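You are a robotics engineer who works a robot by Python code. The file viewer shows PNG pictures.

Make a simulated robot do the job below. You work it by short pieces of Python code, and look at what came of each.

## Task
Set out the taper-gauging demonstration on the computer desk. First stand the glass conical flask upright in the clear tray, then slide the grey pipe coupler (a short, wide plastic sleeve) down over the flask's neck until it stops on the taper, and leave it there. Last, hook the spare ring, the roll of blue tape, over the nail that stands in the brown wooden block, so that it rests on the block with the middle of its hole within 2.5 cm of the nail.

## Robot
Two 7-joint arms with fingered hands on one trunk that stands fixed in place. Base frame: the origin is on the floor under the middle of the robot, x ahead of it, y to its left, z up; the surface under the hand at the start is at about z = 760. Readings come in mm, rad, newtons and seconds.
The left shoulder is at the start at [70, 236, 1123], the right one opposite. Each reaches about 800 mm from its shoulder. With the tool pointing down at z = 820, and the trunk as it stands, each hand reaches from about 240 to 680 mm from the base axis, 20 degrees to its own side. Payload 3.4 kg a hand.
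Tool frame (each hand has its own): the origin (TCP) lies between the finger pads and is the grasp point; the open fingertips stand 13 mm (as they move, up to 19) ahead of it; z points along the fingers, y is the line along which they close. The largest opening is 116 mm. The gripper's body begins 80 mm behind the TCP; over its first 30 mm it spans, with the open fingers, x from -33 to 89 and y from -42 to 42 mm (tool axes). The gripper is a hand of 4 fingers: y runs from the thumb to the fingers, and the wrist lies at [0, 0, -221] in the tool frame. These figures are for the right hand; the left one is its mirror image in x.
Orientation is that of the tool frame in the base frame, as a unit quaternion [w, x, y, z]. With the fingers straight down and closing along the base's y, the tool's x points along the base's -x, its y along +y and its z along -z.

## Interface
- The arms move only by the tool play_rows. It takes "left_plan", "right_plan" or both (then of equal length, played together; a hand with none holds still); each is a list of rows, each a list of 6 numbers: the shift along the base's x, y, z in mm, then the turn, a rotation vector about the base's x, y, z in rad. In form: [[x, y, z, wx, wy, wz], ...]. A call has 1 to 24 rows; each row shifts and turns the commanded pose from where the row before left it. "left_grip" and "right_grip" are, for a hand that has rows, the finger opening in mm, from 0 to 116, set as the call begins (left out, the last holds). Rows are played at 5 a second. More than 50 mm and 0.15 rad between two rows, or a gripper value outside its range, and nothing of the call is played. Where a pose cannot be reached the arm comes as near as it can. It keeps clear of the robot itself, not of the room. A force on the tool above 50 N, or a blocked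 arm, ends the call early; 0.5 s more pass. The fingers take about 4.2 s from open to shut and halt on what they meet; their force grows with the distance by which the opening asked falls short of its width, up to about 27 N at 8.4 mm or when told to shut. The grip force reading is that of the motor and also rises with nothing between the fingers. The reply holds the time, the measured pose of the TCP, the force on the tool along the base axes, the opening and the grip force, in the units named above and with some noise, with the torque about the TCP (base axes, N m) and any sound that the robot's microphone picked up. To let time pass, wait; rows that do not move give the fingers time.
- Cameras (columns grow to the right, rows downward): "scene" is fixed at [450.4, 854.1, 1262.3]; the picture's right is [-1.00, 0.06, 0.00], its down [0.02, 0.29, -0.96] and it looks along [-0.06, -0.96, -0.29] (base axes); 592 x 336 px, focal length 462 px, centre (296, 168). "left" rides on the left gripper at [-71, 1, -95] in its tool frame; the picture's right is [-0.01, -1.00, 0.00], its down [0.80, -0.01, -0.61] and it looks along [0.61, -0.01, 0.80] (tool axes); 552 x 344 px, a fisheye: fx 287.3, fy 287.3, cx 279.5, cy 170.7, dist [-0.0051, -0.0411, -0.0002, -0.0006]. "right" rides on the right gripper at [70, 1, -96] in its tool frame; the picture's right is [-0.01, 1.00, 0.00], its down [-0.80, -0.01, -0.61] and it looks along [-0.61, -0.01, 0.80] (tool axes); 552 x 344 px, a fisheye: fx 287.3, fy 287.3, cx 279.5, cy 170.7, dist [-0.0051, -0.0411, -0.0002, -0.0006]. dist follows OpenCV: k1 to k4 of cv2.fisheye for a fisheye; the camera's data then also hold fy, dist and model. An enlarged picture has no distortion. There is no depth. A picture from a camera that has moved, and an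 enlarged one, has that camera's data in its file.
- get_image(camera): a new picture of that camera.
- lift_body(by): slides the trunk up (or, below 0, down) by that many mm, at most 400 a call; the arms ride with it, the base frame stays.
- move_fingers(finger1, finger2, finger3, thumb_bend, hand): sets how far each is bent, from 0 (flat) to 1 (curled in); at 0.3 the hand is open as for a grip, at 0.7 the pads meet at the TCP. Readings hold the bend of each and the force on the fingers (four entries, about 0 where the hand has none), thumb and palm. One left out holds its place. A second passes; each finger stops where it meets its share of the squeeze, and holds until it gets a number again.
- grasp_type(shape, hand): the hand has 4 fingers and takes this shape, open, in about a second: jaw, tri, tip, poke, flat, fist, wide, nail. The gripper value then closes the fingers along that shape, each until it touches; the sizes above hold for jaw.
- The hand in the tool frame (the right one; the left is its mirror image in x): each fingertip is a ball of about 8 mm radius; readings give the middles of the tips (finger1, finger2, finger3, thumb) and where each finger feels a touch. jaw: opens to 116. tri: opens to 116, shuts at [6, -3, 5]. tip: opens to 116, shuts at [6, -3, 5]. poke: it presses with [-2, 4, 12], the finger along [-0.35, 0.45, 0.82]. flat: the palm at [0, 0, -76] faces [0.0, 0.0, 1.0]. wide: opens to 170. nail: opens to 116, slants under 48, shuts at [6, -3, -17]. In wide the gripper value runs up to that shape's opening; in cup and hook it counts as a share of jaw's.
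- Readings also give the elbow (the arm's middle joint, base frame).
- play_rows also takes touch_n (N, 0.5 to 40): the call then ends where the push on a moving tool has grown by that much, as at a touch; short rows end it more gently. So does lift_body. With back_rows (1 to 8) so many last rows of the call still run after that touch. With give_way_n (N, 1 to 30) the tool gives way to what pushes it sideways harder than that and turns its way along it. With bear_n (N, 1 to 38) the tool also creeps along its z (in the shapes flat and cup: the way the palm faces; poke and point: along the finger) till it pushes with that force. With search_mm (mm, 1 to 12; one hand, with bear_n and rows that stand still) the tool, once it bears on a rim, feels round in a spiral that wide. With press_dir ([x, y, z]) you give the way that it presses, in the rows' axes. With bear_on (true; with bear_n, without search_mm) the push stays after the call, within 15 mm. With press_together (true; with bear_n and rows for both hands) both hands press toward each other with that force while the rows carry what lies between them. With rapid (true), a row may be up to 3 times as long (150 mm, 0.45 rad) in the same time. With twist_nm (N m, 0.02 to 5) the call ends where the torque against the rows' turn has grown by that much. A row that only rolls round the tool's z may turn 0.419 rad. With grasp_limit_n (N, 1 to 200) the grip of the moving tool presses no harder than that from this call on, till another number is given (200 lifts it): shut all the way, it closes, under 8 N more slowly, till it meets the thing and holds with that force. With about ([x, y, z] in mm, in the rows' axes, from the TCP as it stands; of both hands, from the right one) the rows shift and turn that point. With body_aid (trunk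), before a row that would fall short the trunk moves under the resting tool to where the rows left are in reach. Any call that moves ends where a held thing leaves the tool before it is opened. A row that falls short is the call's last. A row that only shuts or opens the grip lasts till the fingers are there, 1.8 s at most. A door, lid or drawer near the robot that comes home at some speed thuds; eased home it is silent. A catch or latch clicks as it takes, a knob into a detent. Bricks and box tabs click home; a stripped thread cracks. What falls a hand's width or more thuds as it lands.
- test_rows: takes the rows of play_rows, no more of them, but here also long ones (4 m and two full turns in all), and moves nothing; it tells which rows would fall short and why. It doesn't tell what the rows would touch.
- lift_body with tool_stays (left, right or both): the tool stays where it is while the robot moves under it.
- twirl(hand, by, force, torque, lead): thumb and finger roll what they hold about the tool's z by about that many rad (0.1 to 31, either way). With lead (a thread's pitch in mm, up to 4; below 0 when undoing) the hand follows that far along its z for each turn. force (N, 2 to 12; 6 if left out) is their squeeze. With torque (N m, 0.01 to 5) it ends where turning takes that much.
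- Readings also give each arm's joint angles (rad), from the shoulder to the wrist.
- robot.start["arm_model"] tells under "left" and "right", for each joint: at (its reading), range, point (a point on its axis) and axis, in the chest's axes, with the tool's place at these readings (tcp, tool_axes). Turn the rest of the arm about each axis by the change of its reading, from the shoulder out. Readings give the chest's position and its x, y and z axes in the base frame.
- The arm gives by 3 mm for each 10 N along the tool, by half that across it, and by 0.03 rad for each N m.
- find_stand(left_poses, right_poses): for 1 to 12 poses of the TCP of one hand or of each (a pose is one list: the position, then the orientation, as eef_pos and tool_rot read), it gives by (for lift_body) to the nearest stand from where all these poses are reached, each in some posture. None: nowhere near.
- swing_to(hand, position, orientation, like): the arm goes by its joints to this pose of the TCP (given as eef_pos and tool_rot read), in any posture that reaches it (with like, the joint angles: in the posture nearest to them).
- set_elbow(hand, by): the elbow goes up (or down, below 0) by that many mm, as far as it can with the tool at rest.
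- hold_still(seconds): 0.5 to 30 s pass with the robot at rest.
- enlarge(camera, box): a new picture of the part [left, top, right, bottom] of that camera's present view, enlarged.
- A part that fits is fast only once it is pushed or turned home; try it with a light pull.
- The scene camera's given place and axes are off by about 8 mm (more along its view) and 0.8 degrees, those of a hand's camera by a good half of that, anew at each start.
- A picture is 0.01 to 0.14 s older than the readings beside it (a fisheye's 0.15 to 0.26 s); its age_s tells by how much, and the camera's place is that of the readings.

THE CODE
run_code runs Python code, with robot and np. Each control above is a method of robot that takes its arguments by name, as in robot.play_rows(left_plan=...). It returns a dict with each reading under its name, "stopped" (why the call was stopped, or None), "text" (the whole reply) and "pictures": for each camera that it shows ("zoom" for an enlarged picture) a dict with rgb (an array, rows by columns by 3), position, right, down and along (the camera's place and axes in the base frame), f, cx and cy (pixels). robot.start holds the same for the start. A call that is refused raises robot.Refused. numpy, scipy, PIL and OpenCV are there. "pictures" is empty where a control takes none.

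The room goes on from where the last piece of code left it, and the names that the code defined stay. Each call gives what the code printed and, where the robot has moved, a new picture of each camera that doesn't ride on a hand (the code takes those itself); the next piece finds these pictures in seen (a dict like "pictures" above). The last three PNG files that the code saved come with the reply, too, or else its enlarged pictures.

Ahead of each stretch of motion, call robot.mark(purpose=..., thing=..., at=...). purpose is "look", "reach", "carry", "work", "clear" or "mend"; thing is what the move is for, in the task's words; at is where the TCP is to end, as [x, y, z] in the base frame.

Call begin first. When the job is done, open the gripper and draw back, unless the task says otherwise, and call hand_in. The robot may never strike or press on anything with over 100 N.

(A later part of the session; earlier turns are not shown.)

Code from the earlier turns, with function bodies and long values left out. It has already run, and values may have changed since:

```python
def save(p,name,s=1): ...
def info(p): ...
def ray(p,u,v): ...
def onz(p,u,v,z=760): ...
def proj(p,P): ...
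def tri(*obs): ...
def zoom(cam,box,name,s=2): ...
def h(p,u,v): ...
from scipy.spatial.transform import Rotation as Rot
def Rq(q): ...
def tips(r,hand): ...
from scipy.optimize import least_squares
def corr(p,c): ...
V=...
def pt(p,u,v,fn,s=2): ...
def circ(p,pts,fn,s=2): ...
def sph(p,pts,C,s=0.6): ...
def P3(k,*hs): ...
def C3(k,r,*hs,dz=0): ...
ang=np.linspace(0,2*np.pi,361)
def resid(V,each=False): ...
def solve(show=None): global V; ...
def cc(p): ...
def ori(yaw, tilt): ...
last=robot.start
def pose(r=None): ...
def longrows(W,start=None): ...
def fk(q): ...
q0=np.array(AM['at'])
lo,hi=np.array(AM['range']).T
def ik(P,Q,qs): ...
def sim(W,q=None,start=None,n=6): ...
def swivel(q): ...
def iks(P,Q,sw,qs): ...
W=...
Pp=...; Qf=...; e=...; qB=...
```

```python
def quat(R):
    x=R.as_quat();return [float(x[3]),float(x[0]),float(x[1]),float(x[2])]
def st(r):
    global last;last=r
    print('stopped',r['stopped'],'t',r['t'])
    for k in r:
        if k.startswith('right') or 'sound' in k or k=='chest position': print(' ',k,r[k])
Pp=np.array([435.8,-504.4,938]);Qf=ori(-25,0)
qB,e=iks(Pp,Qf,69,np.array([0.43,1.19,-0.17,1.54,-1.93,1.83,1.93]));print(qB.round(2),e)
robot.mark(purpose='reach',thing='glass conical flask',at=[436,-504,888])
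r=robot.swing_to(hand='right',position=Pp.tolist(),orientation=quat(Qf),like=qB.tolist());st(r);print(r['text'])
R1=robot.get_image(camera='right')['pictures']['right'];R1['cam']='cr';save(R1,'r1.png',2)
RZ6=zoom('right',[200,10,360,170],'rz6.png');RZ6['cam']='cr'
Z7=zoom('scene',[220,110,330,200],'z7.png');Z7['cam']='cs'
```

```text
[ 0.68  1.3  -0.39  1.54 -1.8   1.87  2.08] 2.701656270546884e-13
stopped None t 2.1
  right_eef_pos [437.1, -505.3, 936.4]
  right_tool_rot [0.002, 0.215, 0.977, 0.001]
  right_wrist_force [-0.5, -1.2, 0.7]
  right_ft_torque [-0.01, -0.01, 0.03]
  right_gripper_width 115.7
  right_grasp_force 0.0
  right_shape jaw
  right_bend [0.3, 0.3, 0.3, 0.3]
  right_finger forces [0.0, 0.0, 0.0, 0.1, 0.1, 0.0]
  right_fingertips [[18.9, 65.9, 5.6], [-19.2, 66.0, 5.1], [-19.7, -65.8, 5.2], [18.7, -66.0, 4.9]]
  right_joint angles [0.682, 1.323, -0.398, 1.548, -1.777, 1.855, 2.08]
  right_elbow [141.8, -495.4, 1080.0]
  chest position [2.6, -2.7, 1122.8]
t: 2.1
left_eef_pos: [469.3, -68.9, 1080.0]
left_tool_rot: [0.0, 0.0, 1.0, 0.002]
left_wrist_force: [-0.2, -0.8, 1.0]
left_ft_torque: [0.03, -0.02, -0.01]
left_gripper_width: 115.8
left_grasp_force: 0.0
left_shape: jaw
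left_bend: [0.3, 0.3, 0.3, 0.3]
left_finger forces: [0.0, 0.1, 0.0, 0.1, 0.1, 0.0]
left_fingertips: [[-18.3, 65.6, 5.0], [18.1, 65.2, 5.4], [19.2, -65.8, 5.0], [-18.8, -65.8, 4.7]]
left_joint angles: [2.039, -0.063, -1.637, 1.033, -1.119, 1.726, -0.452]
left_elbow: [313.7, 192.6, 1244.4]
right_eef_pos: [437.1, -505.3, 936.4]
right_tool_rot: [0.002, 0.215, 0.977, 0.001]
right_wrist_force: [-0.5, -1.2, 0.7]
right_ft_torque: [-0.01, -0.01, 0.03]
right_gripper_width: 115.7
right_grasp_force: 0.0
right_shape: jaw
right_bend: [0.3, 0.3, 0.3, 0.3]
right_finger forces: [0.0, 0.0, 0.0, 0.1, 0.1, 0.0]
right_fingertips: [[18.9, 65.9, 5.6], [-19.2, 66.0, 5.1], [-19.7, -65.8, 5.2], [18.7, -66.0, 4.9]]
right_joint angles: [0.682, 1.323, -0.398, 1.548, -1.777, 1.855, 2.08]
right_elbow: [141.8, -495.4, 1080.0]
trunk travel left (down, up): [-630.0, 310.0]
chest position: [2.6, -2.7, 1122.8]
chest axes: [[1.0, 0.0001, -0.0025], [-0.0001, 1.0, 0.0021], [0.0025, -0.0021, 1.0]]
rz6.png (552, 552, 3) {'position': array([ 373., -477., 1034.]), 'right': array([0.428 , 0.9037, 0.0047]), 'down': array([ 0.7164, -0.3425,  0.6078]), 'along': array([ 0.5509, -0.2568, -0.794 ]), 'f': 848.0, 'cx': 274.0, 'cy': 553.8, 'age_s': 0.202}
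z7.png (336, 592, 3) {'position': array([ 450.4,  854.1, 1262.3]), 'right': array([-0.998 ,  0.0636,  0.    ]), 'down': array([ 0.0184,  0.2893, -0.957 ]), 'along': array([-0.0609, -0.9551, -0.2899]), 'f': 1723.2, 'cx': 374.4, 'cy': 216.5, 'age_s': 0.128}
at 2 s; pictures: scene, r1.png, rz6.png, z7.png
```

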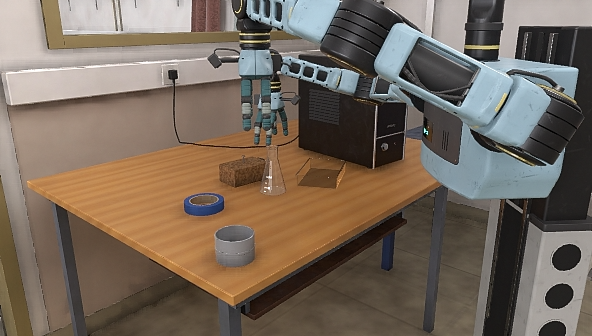

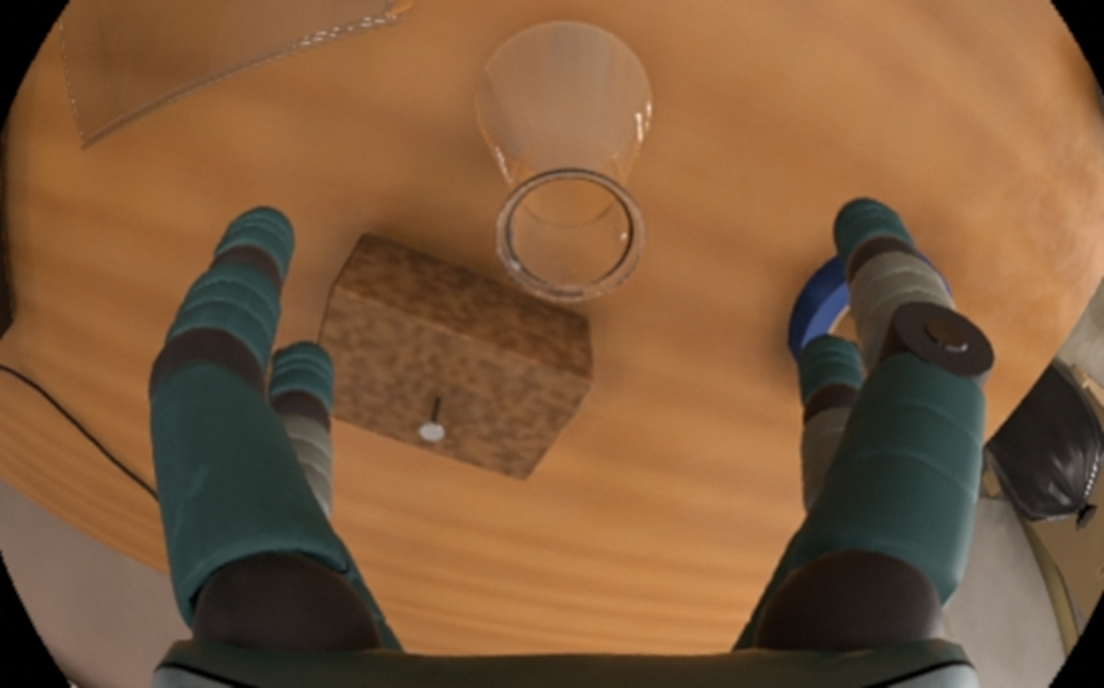

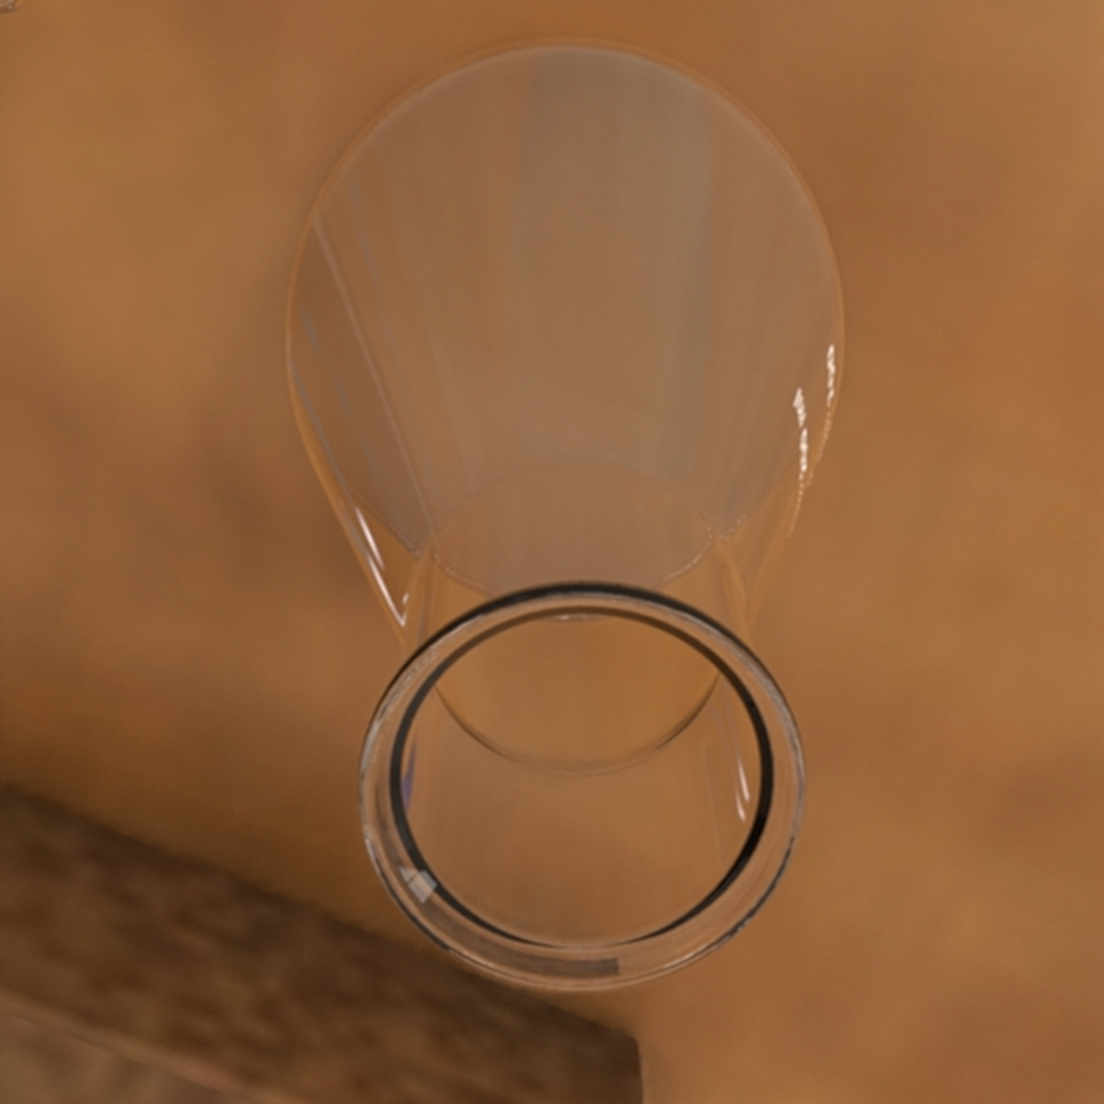

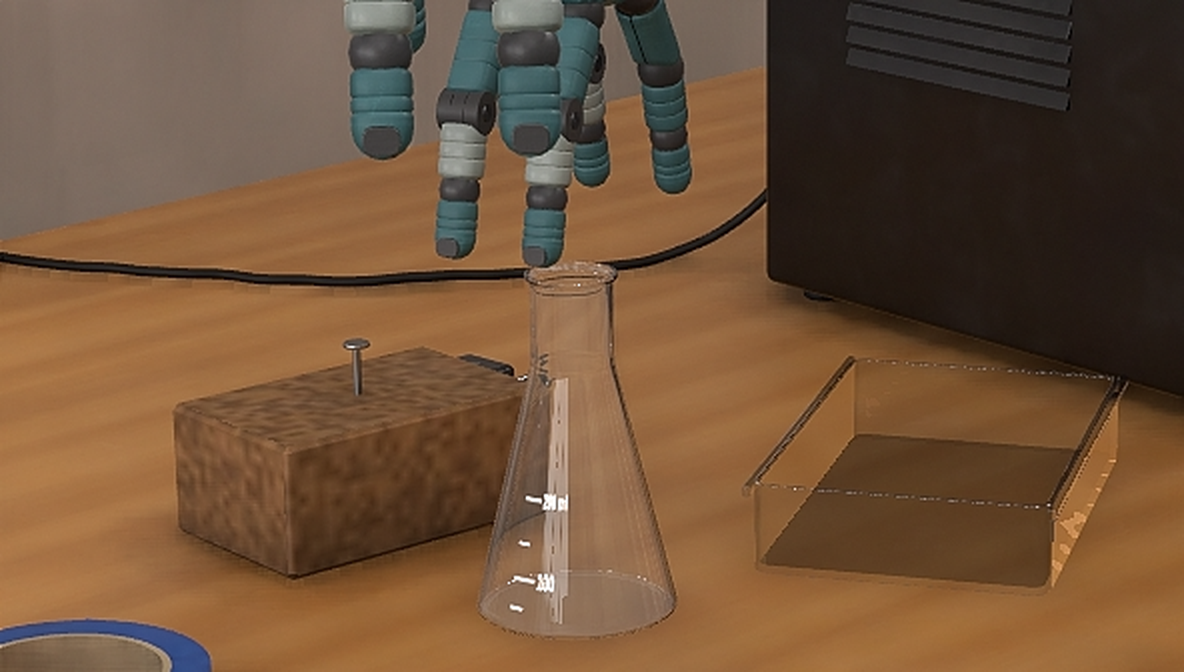

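```python
rr=robot.get_image(camera='right');print([k for k in rr]);print(info(rr['pictures']['right']),info(R1))
if 'right_eef_pos' in rr: st(rr)
circ(RZ6,[(359,790),(806,780),(580,581),(585,993),(420,648),(750,648)],C3('fl','frl','fh'),5)
circ(RZ6,[(286,340),(845,335),(570,38),(365,128),(770,125)],C3('fl','frb',dz=2),4)
pt(R1,432,432,P3('nail','bh','nh'),2);pt(R1,438,398,P3('nail','bh'),2);pt(R1,85,146,P3('t2','th'),3)
T1=tips(last,'right');print(proj(cc(Z7),T1)*2)
for uv,P in [((543,247),T1[0]),((455,240),T1[1]),((591,168),T1[2]),((673,175),T1[3])]: pt(Z7,*uv,lambda V,P=P:P,3)
solve()
W=[([436,-504,885],Qf),([436,-504,942],Qf),([268,-618,942],ori(-45,0)),([268,-618,888],ori(-45,0)),([268,-618,935],ori(-45,0)),
([450,-380,900],ori(-10,25)),([500,-120,870],ori(20,45)),([522,-87,803],ori(20,45)),([530,-130,860],ori(15,45)),([500,-380,900],ori(-10,45)),([350,-560,972],ori(-25,45)),([264,-616,972],ori(-30,45)),([264,-616,812],ori(-30,45)),([230,-590,940],ori(-30,40)),([420,-500,920],ori(-25,30)),
([632,-381,830],ori(-15,13)),([632,-381,781],ori(-15,13)),([632,-381,880],ori(-15,13)),([529,-622,880],ori(-40,13)),([529,-622,839],ori(-40,13))]
print(robot.test_rows(right_plan=longrows(W))['text'])
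```

```text
['stopped', 'text', 'taken', 'pictures']
{'position': array([ 373., -477., 1034.]), 'right': array([0.428 , 0.9037, 0.0047]), 'down': array([ 0.7164, -0.3425,  0.6078]), 'along': array([ 0.5509, -0.2568, -0.794 ]), 'f': 287.3, 'cx': 279.5, 'cy': 170.7, 'fy': 287.3, 'dist': array([-0.0051, -0.0411, -0.0002, -0.0006]), 'model': 'fisheye', 'age_s': 0.202} {'position': array([ 373., -477., 1034.]), 'right': array([0.428 , 0.9037, 0.0047]), 'down': array([ 0.7164, -0.3425,  0.6078]), 'along': array([ 0.5509, -0.2568, -0.794 ]), 'f': 287.3, 'cx': 279.5, 'cy': 170.7, 'fy': 287.3, 'dist': array([-0.0051, -0.0411, -0.0002, -0.0006]), 'model': 'fisheye', 'age_s': 0.202, 'cam': 'cr'}
[[541.3541345  251.06583741]
 [451.53729739 240.83585641]
 [587.02713014 169.55614928]
 [671.466058   176.45725823]]
rms 0.574432584213135
cs [  0.1  -2.    4.8 -12.   -0.1   1.1] [1.4 1.1 2.9 1.  1.1 1.8]
cl [ 1.8  9.   8.5 -3.1  7.3 -4.3] [0.7 0.6 0.9 2.3 1.5 1.5]
cr [-0.3  0.2  0.6 -3.5 -3.9  7.8] [0.4 0.3 0.5 1.2 1.2 1.5]
zt [760.2] [0.9]
fl [ 436.1 -503.5] [0.4 0.4]
fh [143.1] [0.7]
frb [41.8] [0.3]
frl [19.1] [0.2]
nail [ 529.8 -621.6] [0.7 0.8]
bh [57.8] [0.6]
nh [24.1] [0.6]
b1 [ 555.8 -544.3] [0.9 1.1]
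b2 [ 609.8 -612.4] [1.2 1.6]
b3 [ 502.5 -696.5] [1.3 1.6]
b4 [ 449.7 -630.4] [1.  1.2]
t1 [ 362.9 -540.8] [0.7 1. ]
t2 [ 299.7 -735.9] [0.7 1.3]
t3 [ 237.2 -499.8] [0.7 0.9]
t4 [ 174.2 -695.2] [1.3 2.4]
th [36.6] [0.7]
tp [ 631.9 -380.3] [0.7 0.6]
tph [24.2] [0.4]
tpr [55.8] [0.3]
tpi [41.1] [0.2]
cp [526.3 -83.9] [0.6 0.6]
cph [59.2] [0.4]
cpr [43.7] [0.2]
cpi [40.9] [0.2]
pc1 [  75.2 -689.9  765.8] [4.4 7.  4.5]
right hand would fall short: row 12, 13, 14, 15 (row 12: joint 2 at its end (1 is at the shoulder); short by 9.0 mm and 0.0 rad; another posture of the arm reaches the last pose; with body_aid the robot looks for a place from which the rows are in reach)
right fingertips at the last pose, as now bent (base frame): [[557.0, -559.0, 831.0], [585.0, -583.0, 840.0], [500.0, -684.0, 840.0], [472.0, -660.0, 832.0]]
at 2 s; pictures: scene
```

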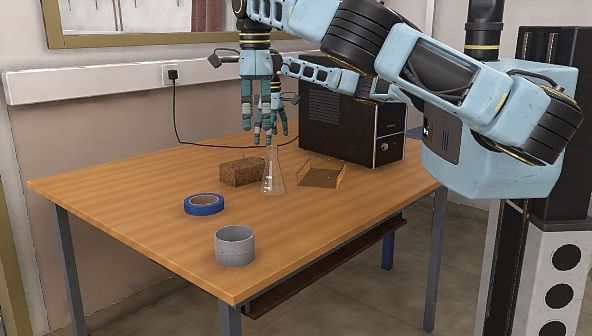

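```python
for yw,tl in [(-18,45),(-22,43),(-30,42),(-40,45)]:
    W2=list(W);W2[10]=([360,-560,972],ori(-15,tl));W2[11]=([264,-616,972],ori(yw,tl));W2[12]=([264,-616,812],ori(yw,tl));W2[13]=([260,-615,935],ori(yw,tl-5))
    print(yw,tl,robot.test_rows(right_plan=longrows(W2))['text'].split('\n')[0])
```

```text
-18 45 right hand would fall short: row 12 (row 12: joint 2 at its end (1 is at the shoulder); short by 6.0 mm and 0.0 rad; another posture of the arm reaches the last pose; with body_aid the robot looks for a place from which the rows are in reach)
-22 43 every row is in reach
-30 42 every row is in reach
-40 45 every row is in reach
at 2 s; pictures: scene
```

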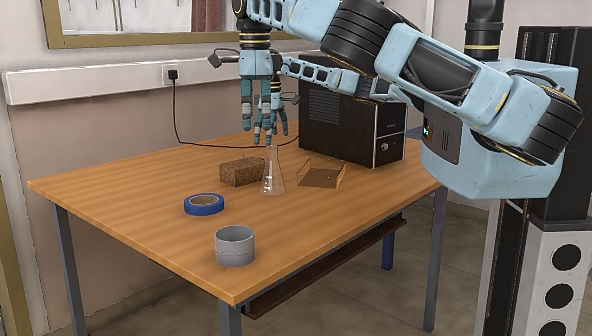

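```python
from scipy.interpolate import PchipInterpolator, CubicSpline
cmd=[Pp.copy(),Qf]
def ease(n,a=.3,b=.3):
    t=(np.arange(n)+.5)/n;v=np.ones(n)
    if a: v=np.minimum(v,np.sin(np.minimum(t/a,1)*np.pi/2))
    if b: v=np.minimum(v,np.sin(np.minimum((1-t)/b,1)*np.pi/2))
    return np.cumsum(v)/v.sum()
def path(W,n,a=.3,b=.3,start=None):
    p0,Q0=start or cmd;Ps=np.array([p0]+[w[0] for w in W],float);rv=np.array([np.zeros(3)]+[(w[1]*Q0.inv()).as_rotvec() for w in W])
    X=np.c_[Ps,rv*300];s=np.r_[0,np.cumsum(np.linalg.norm(np.diff(X,axis=0),axis=1))]
    f=PchipInterpolator(s,X);u=np.linspace(0,s[-1],600);L=np.r_[0,np.cumsum(np.linalg.norm(np.diff(f(u),axis=0),axis=1))]
    Y=f(np.interp(ease(n,a,b)*L[-1],L,u))
    return [(y[:3],Rot.from_rotvec(y[3:]/300)*Q0) for y in Y]
def play(PW,**kw):
    global cmd
    r=robot.play_rows(right_plan=longrows(PW,tuple(cmd)),**kw);st(r)
    cmd=[np.array(PW[-1][0],float),PW[-1][1]] if not r['stopped'] else list(pose(r))
    ex=[l for l in r['text'].split('\n') if not l.startswith(('left_','right_','t:','trunk','chest'))]
    if ex: print(ex)
    print('  err',(pose(r)[0]-PW[-1][0]).round(1),(pose(r)[1]*PW[-1][1].inv()).as_rotvec().round(3))
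    return r
def still(n): return [(cmd[0].copy(),cmd[1])]*n
def snap(name):
    p=robot.get_image(camera='right')['pictures']['right'];p['cam']='cr';save(p,name,2);return p
r=play(path([([436.1,-503.5,886],Qf)],8),right_grip=45)
R2=snap('r2.png')
```

```text
stopped None t 4.4
  right_eef_pos [437.3, -505.2, 885.2]
  right_tool_rot [0.002, 0.215, 0.977, 0.001]
  right_wrist_force [-0.3, 0.6, 0.1]
  right_ft_torque [0.02, -0.01, 0.01]
  right_gripper_width 43.2
  right_grasp_force 0.1
  right_shape jaw
  right_bend [0.55, 0.55, 0.55, 0.55]
  right_finger forces [0.1, 0.0, 0.1, 0.1, 0.0, 0.1]
  right_fingertips [[18.7, 29.7, 4.5], [-19.4, 29.3, 5.4], [-19.0, -29.8, 5.2], [18.3, -29.3, 5.2]]
  right_joint angles [0.55, 1.342, -0.424, 1.559, -1.768, 1.698, 2.087]
  right_elbow [132.9, -502.0, 1075.3]
  right joints allow a turn about the tool's z of [0.873, -5.061]
  chest position [2.7, -2.0, 1124.3]
["right joints allow a turn about the tool's z of: [0.873, -5.061]"]
  err [ 1.2 -1.7 -0.8] [ 0.001 -0.004  0.003]
at 4 s; pictures: scene, r2.png
```

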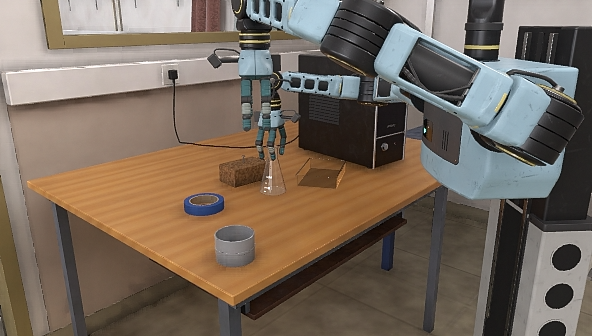

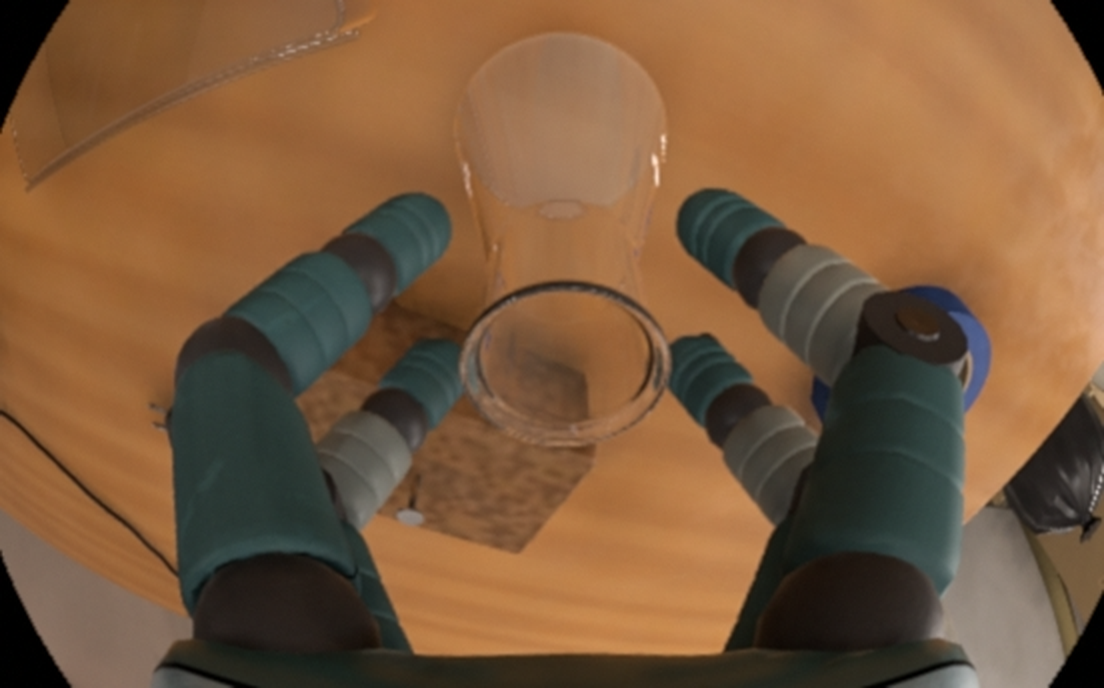

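```python
cmd[0]=cmd[0]+np.array([1.2,-1.4,-0.8])
r=play([(np.array([436.1,-503.5,885.5]),Qf)]*8,right_grip=0,grasp_limit_n=12)
R3=snap('r3.png');Z8=zoom('scene',[220,110,330,200],'z8.png')
```

```text
stopped None t 6.8
  right_eef_pos [433.6, -501.1, 886.2]
  right_tool_rot [0.002, 0.215, 0.977, 0.002]
  right_wrist_force [0.6, 0.0, 0.4]
  right_mean force [0.06, -0.2, -0.05]
  right_ft_torque [-0.01, -0.01, 0.0]
  right_gripper_width 12.0
  right_grasp_force 11.9
  right_shape jaw
  right_bend [0.67, 0.66, 0.66, 0.67]
  right_finger forces [10.9, 11.4, 11.3, 0.0, 10.3, 0.1]
  right_fingertips [[18.4, 13.1, 4.2], [-18.5, 13.9, 4.0], [-18.8, -14.0, 4.1], [19.7, -11.0, 3.9]]
  right_touch [[14.7, 10.2, 4.5], [-14.6, 9.8, 3.7], [-15.3, -9.8, 4.7], [15.0, -8.5, 3.7]]
  right_joint angles [0.536, 1.36, -0.419, 1.58, -1.752, 1.689, 2.1]
  right_elbow [127.6, -502.0, 1078.3]
  right joints allow a turn about the tool's z of [0.873, -5.061]
  chest position [2.7, -2.1, 1124.3]
["right joints allow a turn about the tool's z of: [0.873, -5.061]"]
  err [-2.5  2.4  0.7] [ 0.003 -0.005  0.003]
z8.png (336, 592, 3) {'position': array([ 450.4,  854.1, 1262.3]), 'right': array([-0.998 ,  0.0636,  0.    ]), 'down': array([ 0.0184,  0.2893, -0.957 ]), 'along': array([-0.0609, -0.9551, -0.2899]), 'f': 1723.2, 'cx': 374.4, 'cy': 216.5, 'age_s': 0.072}
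at 7 s; pictures: scene, r3.png, z8.png
```

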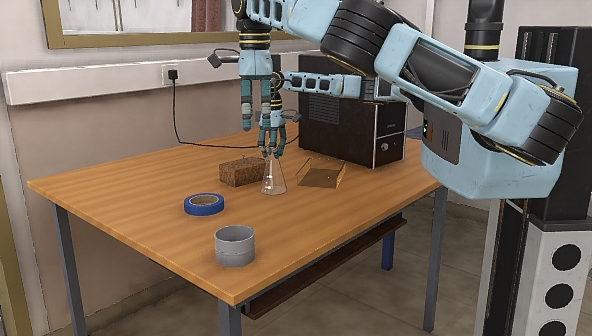

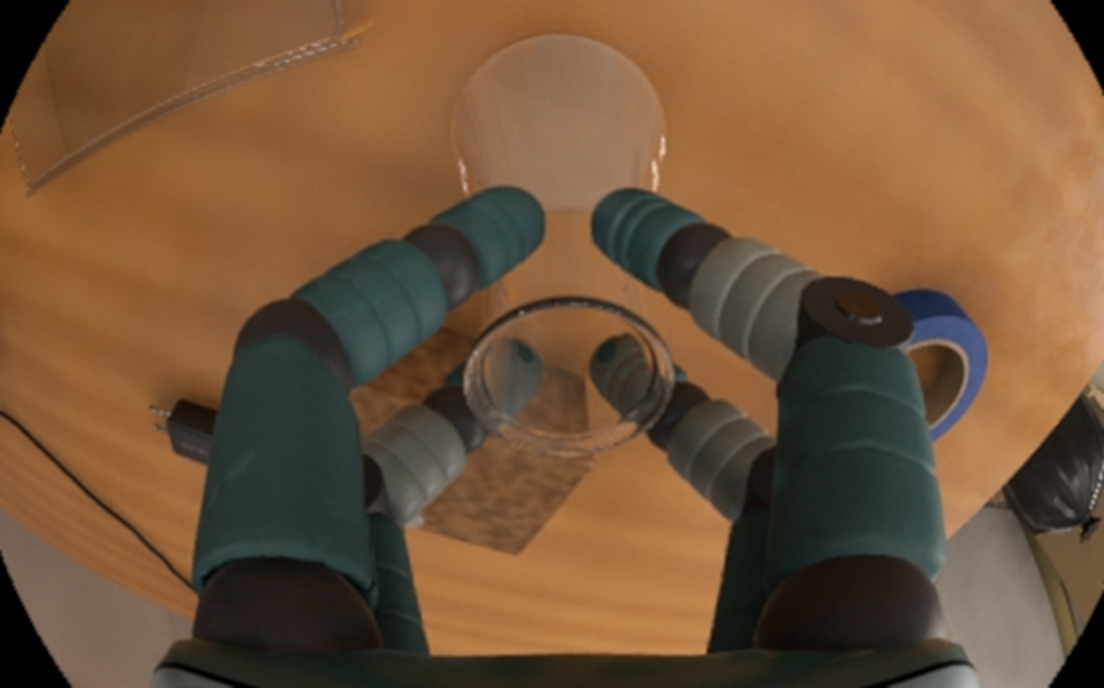

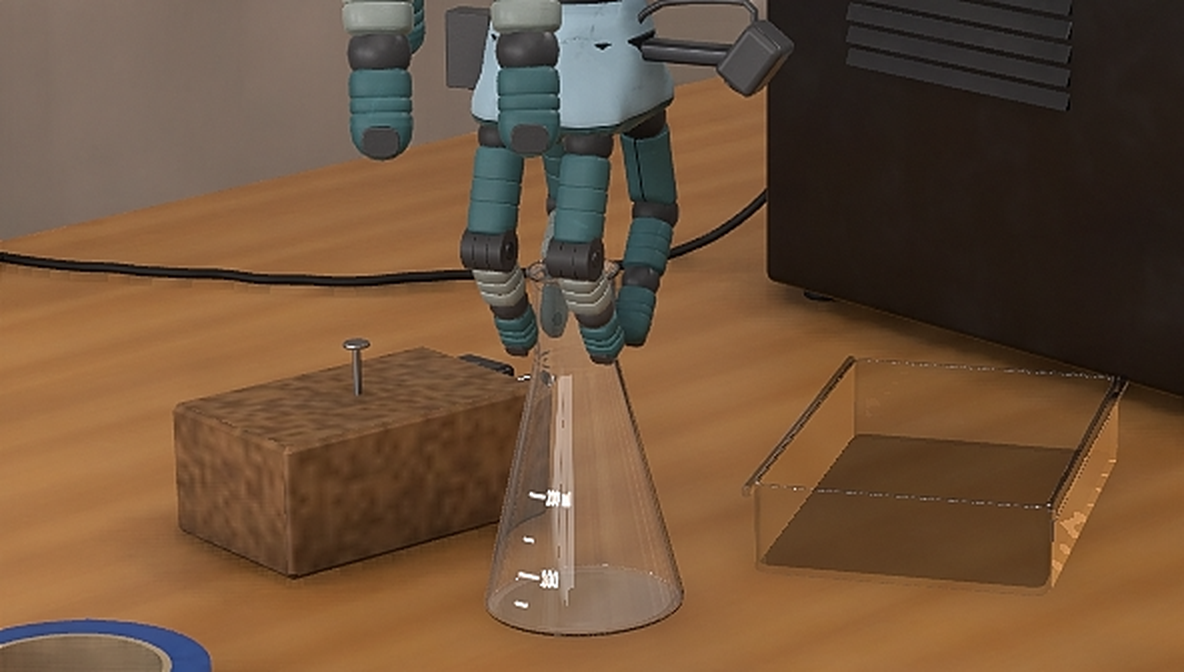

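```python
TC=(V['t1']+V['t2']+V['t3']+V['t4'])/4;print(TC)
cmd[0]=np.array([434.6,-502.0,886.2])
Qt=ori(-40,0)
robot.mark(purpose='carry',thing='glass conical flask',at=[268.5,-618,888])
PW=path([([433,-503,925],Qf),([405,-522,946],ori(-27,0)),([295,-600,946],ori(-38,0)),([269.5,-617,928],Qt),([268.5,-618,899],Qt)],19,.25,.3)
print(np.array([p for p,_ in PW]).round())
t=robot.test_rows(right_plan=longrows(PW,tuple(cmd)))['text'];print(t)
if t.startswith('every'):
    r=play(PW)
    R4=snap('r4.png');Z9=zoom('scene',[265,120,375,200],'z9.png');Z9['cam']='cs'
```

```text
[ 268.50880059 -617.91374788]
[[ 435. -502.  889.]
 [ 434. -502.  899.]
 [ 434. -502.  913.]
 [ 431. -504.  930.]
 [ 419. -513.  941.]
 [ 404. -523.  946.]
 [ 389. -533.  946.]
 [ 374. -544.  946.]
 [ 360. -554.  946.]
 [ 345. -564.  946.]
 [ 331. -575.  946.]
 [ 317. -585.  946.]
 [ 302. -595.  946.]
 [ 287. -605.  944.]
 [ 274. -614.  936.]
 [ 269. -617.  922.]
 [ 269. -618.  910.]
 [ 269. -618.  902.]
 [ 268. -618.  899.]]
every row is in reach
right fingertips at the last pose, as now bent (base frame): [[263.0, -596.0, 895.0], [292.0, -620.0, 895.0], [274.0, -641.0, 895.0], [246.0, -614.0, 895.0]]
stopped None t 11.1
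  right_eef_pos [268.3, -618.3, 899.3]
  right_tool_rot [-0.002, 0.342, 0.94, 0.0]
  right_wrist_force [0.0, 1.0, -1.7]
  right_ft_torque [0.01, -0.01, 0.01]
  right_gripper_width 10.1
  right_grasp_force 12.0
  right_shape jaw
  right_bend [0.71, 0.67, 0.65, 0.79]
  right_finger forces [16.0, 15.3, 17.1, 0.1, 13.3, 0.1]
  right_fingertips [[18.6, 8.4, 2.1], [-18.5, 13.0, 4.9], [-19.1, -15.6, 4.9], [19.8, -5.9, 1.5]]
  right_touch [[14.3, 5.6, 1.7], [-15.3, 8.9, 4.2], [-14.3, -11.8, 3.7], [15.4, -2.9, 0.6]]
  right_joint angles [0.635, 2.105, -1.075, 1.686, -1.168, 1.19, 1.89]
  right_elbow [11.3, -483.1, 1226.1]
  right joints allow a turn about the tool's z of [1.745, -4.887]
  chest position [2.4, -2.5, 1122.5]
["right joints allow a turn about the tool's z of: [1.745, -4.887]"]
  err [-0.2 -0.3  0.3] [0.001 0.004 0.   ]
z9.png (336, 592, 3) {'position': array([ 450.4,  854.1, 1262.3]), 'right': array([-0.998 ,  0.0636,  0.    ]), 'down': array([ 0.0184,  0.2893, -0.957 ]), 'along': array([-0.0609, -0.9551, -0.2899]), 'f': 1938.6, 'cx': 195.2, 'cy': 201.6, 'age_s': 0.107}
at 11 s; pictures: scene, r4.png, z9.png
```

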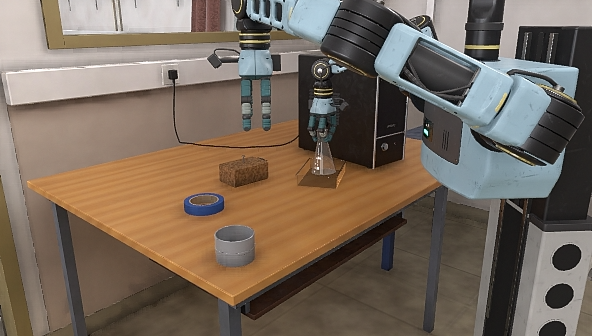

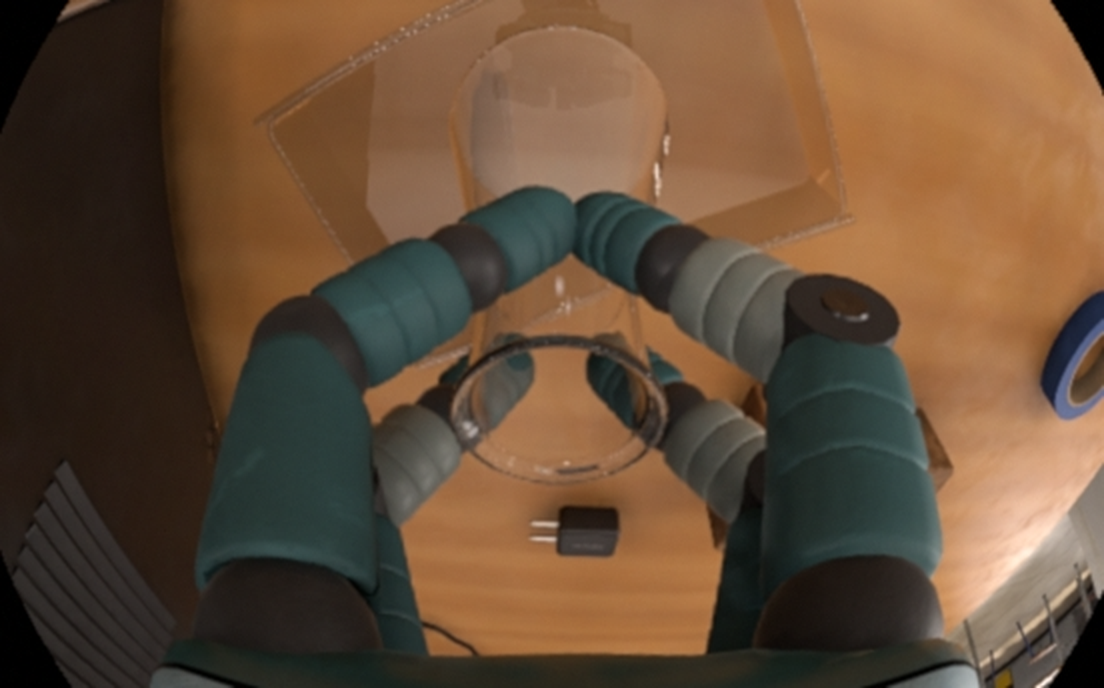

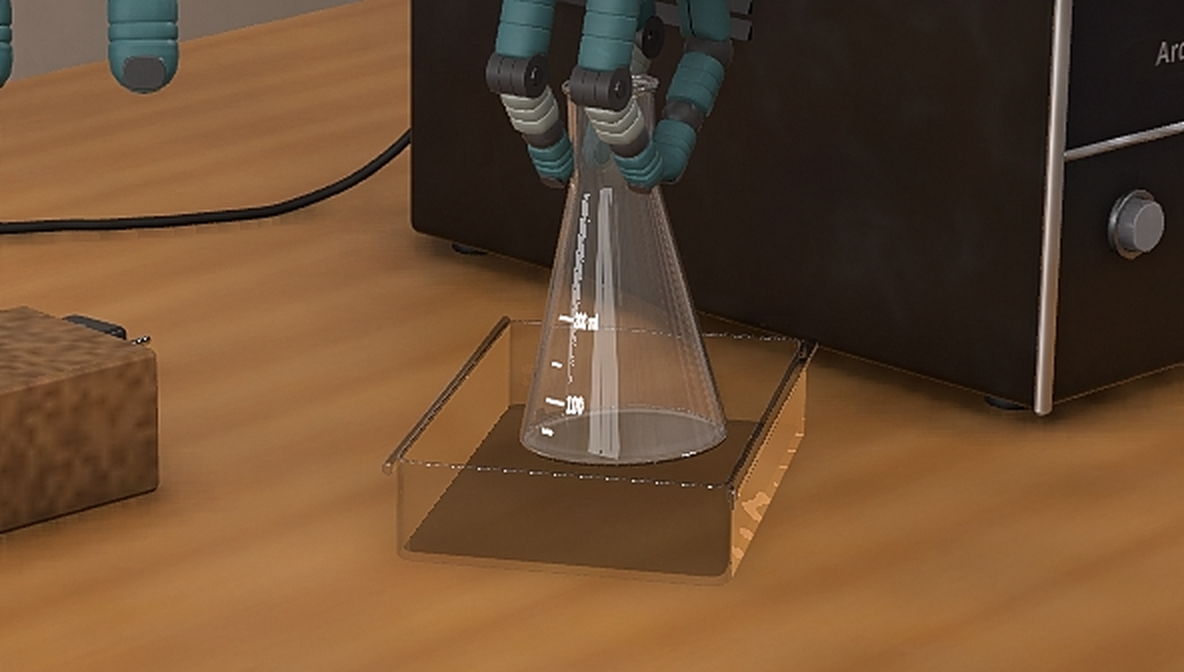

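```python
def circ_res(q,pts,C,n,r):
    n=n/np.linalg.norm(n);a=np.cross(n,[0,1,0]);a/=np.linalg.norm(a);b=np.cross(n,a)
    e=proj(q,C+r*(np.outer(np.cos(ang),a)+np.outer(np.sin(ang),b)));rr=[]
    for x in np.array(pts)/2:
        i=np.argmin(((.5*(e[1:]+e[:-1])-x)**2).sum(1));t=e[i+1]-e[i];t/=np.linalg.norm(t);d=x-e[i];rr.append(t[0]*d[1]-t[1]*d[0])
    return np.array(rr)
def fitbody(obs,x0,free_tilt=True):
    def f(x):
        n=np.array([x[3],x[4],1]);n=n/np.linalg.norm(n)
        return np.concatenate([circ_res(cc(p),pts,x[:3]+n*hh,n,r)*w for p,pts,hh,r,w in obs]+[x[3:]*(0.1 if free_tilt else 1e4)])
    s=least_squares(f,np.r_[x0,0,0].astype(float),x_scale=[1,1,1,.01,.01]);print('base',s.x[:3].round(1),'lean deg',np.degrees(s.x[3:]).round(1),'res',s.fun.round(1));return s.x
x=fitbody([(R4,[(451,412),(668,412),(560,335),(560,483)],143.1,19.1,1),(R4,[(558,27),(449,125),(669,120),(480,55),(640,55)],2,41.8,1),(Z9,[(520,440),(728,434),(622,465)],2,41.8,1),(Z9,[(562,87),(659,83)],143.1,19.1,1)],[268,-618,780])
```

```text
base [ 264.  -614.7  782.7] lean deg [ 2.8 -2.2] res [-0.3 -0.2 -0.   0.9 -1.4 -0.1  0.1 -0.1  0.7 -0.9  0.7  1.1 -0.8  0.3
  0.  -0. ]
at 11 s; pictures: none, as the robot has not moved
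```

```python
n=np.array([x[3],x[4],1]);n/=np.linalg.norm(n);Rc=Rot.from_rotvec(np.cross(n,[0,0,1]));Qt2=Rc*Qt
PW=path([([268,-617.5,887],Qt2)],4,.3,0)+[(np.array([268,-617.5,887-2*i]),Qt2) for i in range(1,8)]
r=play(PW,touch_n=2)
R5=snap('r5.png');Z10=zoom('scene',[265,120,375,200],'z10.png');Z10['cam']='cs'
```

```text
stopped stopped in row 9 (right hand): the force on the tool changed by as much as was asked; the commanded pose now lies on the row's line, as far along as the tool got t 13.4
  right_eef_pos [268.2, -618.5, 880.6]
  right_tool_rot [0.03, 0.342, 0.939, -0.008]
  right_wrist_force [0.1, -0.2, -0.8]
  right_ft_torque [-0.03, 0.04, 0.02]
  right_gripper_width 10.1
  right_grasp_force 12.0
  right_shape jaw
  right_bend [0.71, 0.67, 0.65, 0.79]
  right_finger forces [16.1, 15.5, 16.9, 0.0, 13.4, 0.0]
  right_fingertips [[18.6, 8.4, 2.1], [-18.5, 13.0, 4.9], [-19.1, -15.6, 4.9], [19.8, -5.9, 1.5]]
  right_touch [[14.8, 5.6, 2.4], [-14.9, 9.6, 3.3], [-15.5, -12.8, 3.6], [16.0, -3.1, 1.0]]
  right_joint angles [0.648, 2.124, -1.15, 1.744, -1.19, 1.056, 1.906]
  right_elbow [7.8, -482.9, 1225.8]
  right joints allow a turn about the tool's z of [1.92, -4.887]
  chest position [2.3, -2.3, 1122.5]
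["right joints allow a turn about the tool's z of: [1.92, -4.887]", "stopped in row 9 (right hand): the force on the tool changed by as much as was asked; the commanded pose now lies on the row's line, as far along as the tool got"]
  err [ 0.2 -1.   7.6] [ 0.003 -0.003 -0.   ]
z10.png (336, 592, 3) {'position': array([ 450.4,  854.1, 1262.3]), 'right': array([-0.998 ,  0.0636,  0.    ]), 'down': array([ 0.0184,  0.2893, -0.957 ]), 'along': array([-0.0609, -0.9551, -0.2899]), 'f': 1938.6, 'cx': 195.2, 'cy': 201.6, 'age_s': 0.094}
at 13 s; pictures: scene, r5.png, z10.png
```

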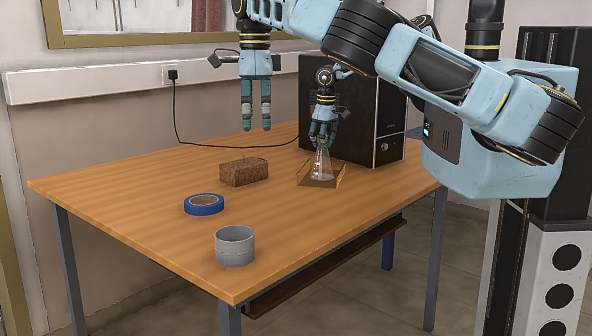

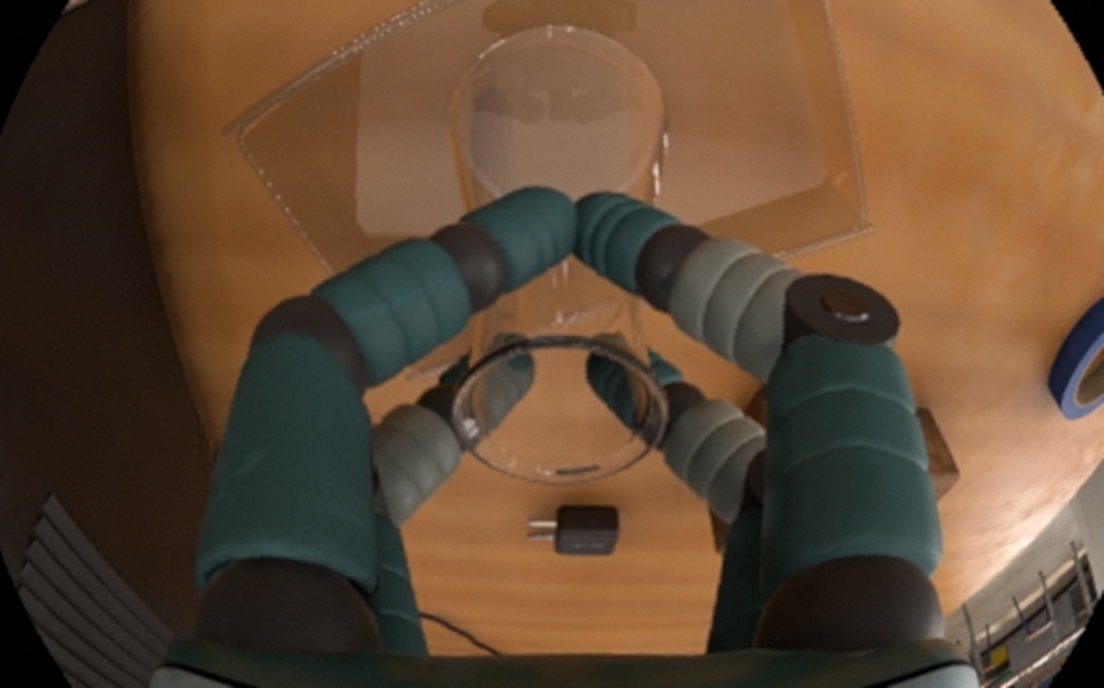

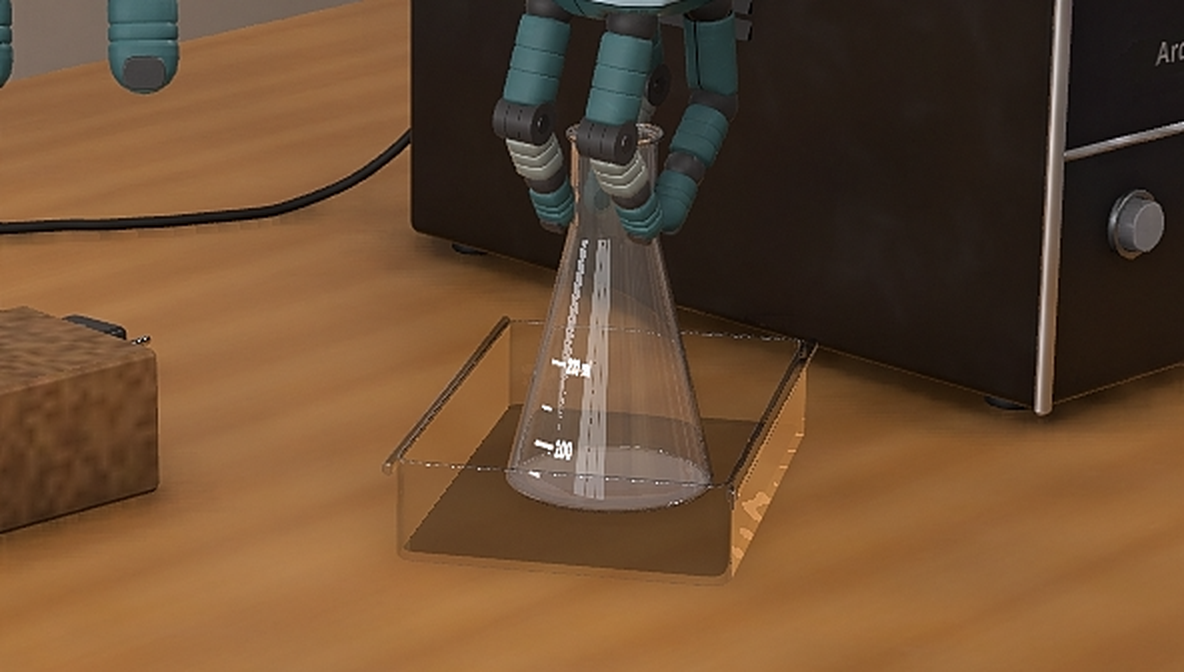

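```python
robot.mark(purpose='clear',thing='glass conical flask',at=[268,-618,881])
r=play(still(5),right_grip=52)
R6=snap('r6.png');RZ7=zoom('right',[170,5,390,255],'rz7.png');RZ7['cam']='cr';Z11=zoom('scene',[280,130,365,195],'z11.png');Z11['cam']='cs'
```

```text
stopped None t 15.2
  right_eef_pos [268.2, -618.5, 880.7]
  right_tool_rot [0.03, 0.342, 0.939, -0.008]
  right_wrist_force [0.5, -0.2, 0.3]
  right_mean force [0.0, 0.1, -0.11]
  right_ft_torque [0.03, 0.0, 0.01]
  right_gripper_width 52.5
  right_grasp_force 0.1
  right_shape jaw
  right_bend [0.52, 0.52, 0.52, 0.52]
  right_finger forces [0.0, 0.1, 0.1, 0.0, 0.0, 0.0]
  right_fingertips [[18.7, 34.0, 5.4], [-19.2, 34.6, 3.7], [-18.7, -34.3, 4.6], [17.7, -33.8, 3.8]]
  right_joint angles [0.648, 2.124, -1.15, 1.744, -1.19, 1.056, 1.904]
  right_elbow [7.8, -482.9, 1225.8]
  right joints allow a turn about the tool's z of [1.92, -4.887]
  chest position [2.2, -2.3, 1122.6]
["right joints allow a turn about the tool's z of: [1.92, -4.887]"]
  err [0.  0.  0.1] [0. 0. 0.]
rz7.png (552, 552, 3) {'position': array([ 210.9, -569.6,  973.3]), 'right': array([0.6486, 0.7611, 0.0063]), 'down': array([ 0.5734, -0.494 ,  0.6536]), 'along': array([ 0.5006, -0.4203, -0.7568]), 'f': 539.1, 'cx': 274.5, 'cy': 379.1, 'age_s': 0.198}
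z11.png (336, 592, 3) {'position': array([ 450.4,  854.1, 1262.3]), 'right': array([-0.998 ,  0.0636,  0.    ]), 'down': array([ 0.0184,  0.2893, -0.957 ]), 'along': array([-0.0609, -0.9551, -0.2899]), 'f': 2386.0, 'cx': 159.0, 'cy': 196.4, 'age_s': 0.092}
at 15 s; pictures: scene, r6.png, rz7.png, z11.png
```

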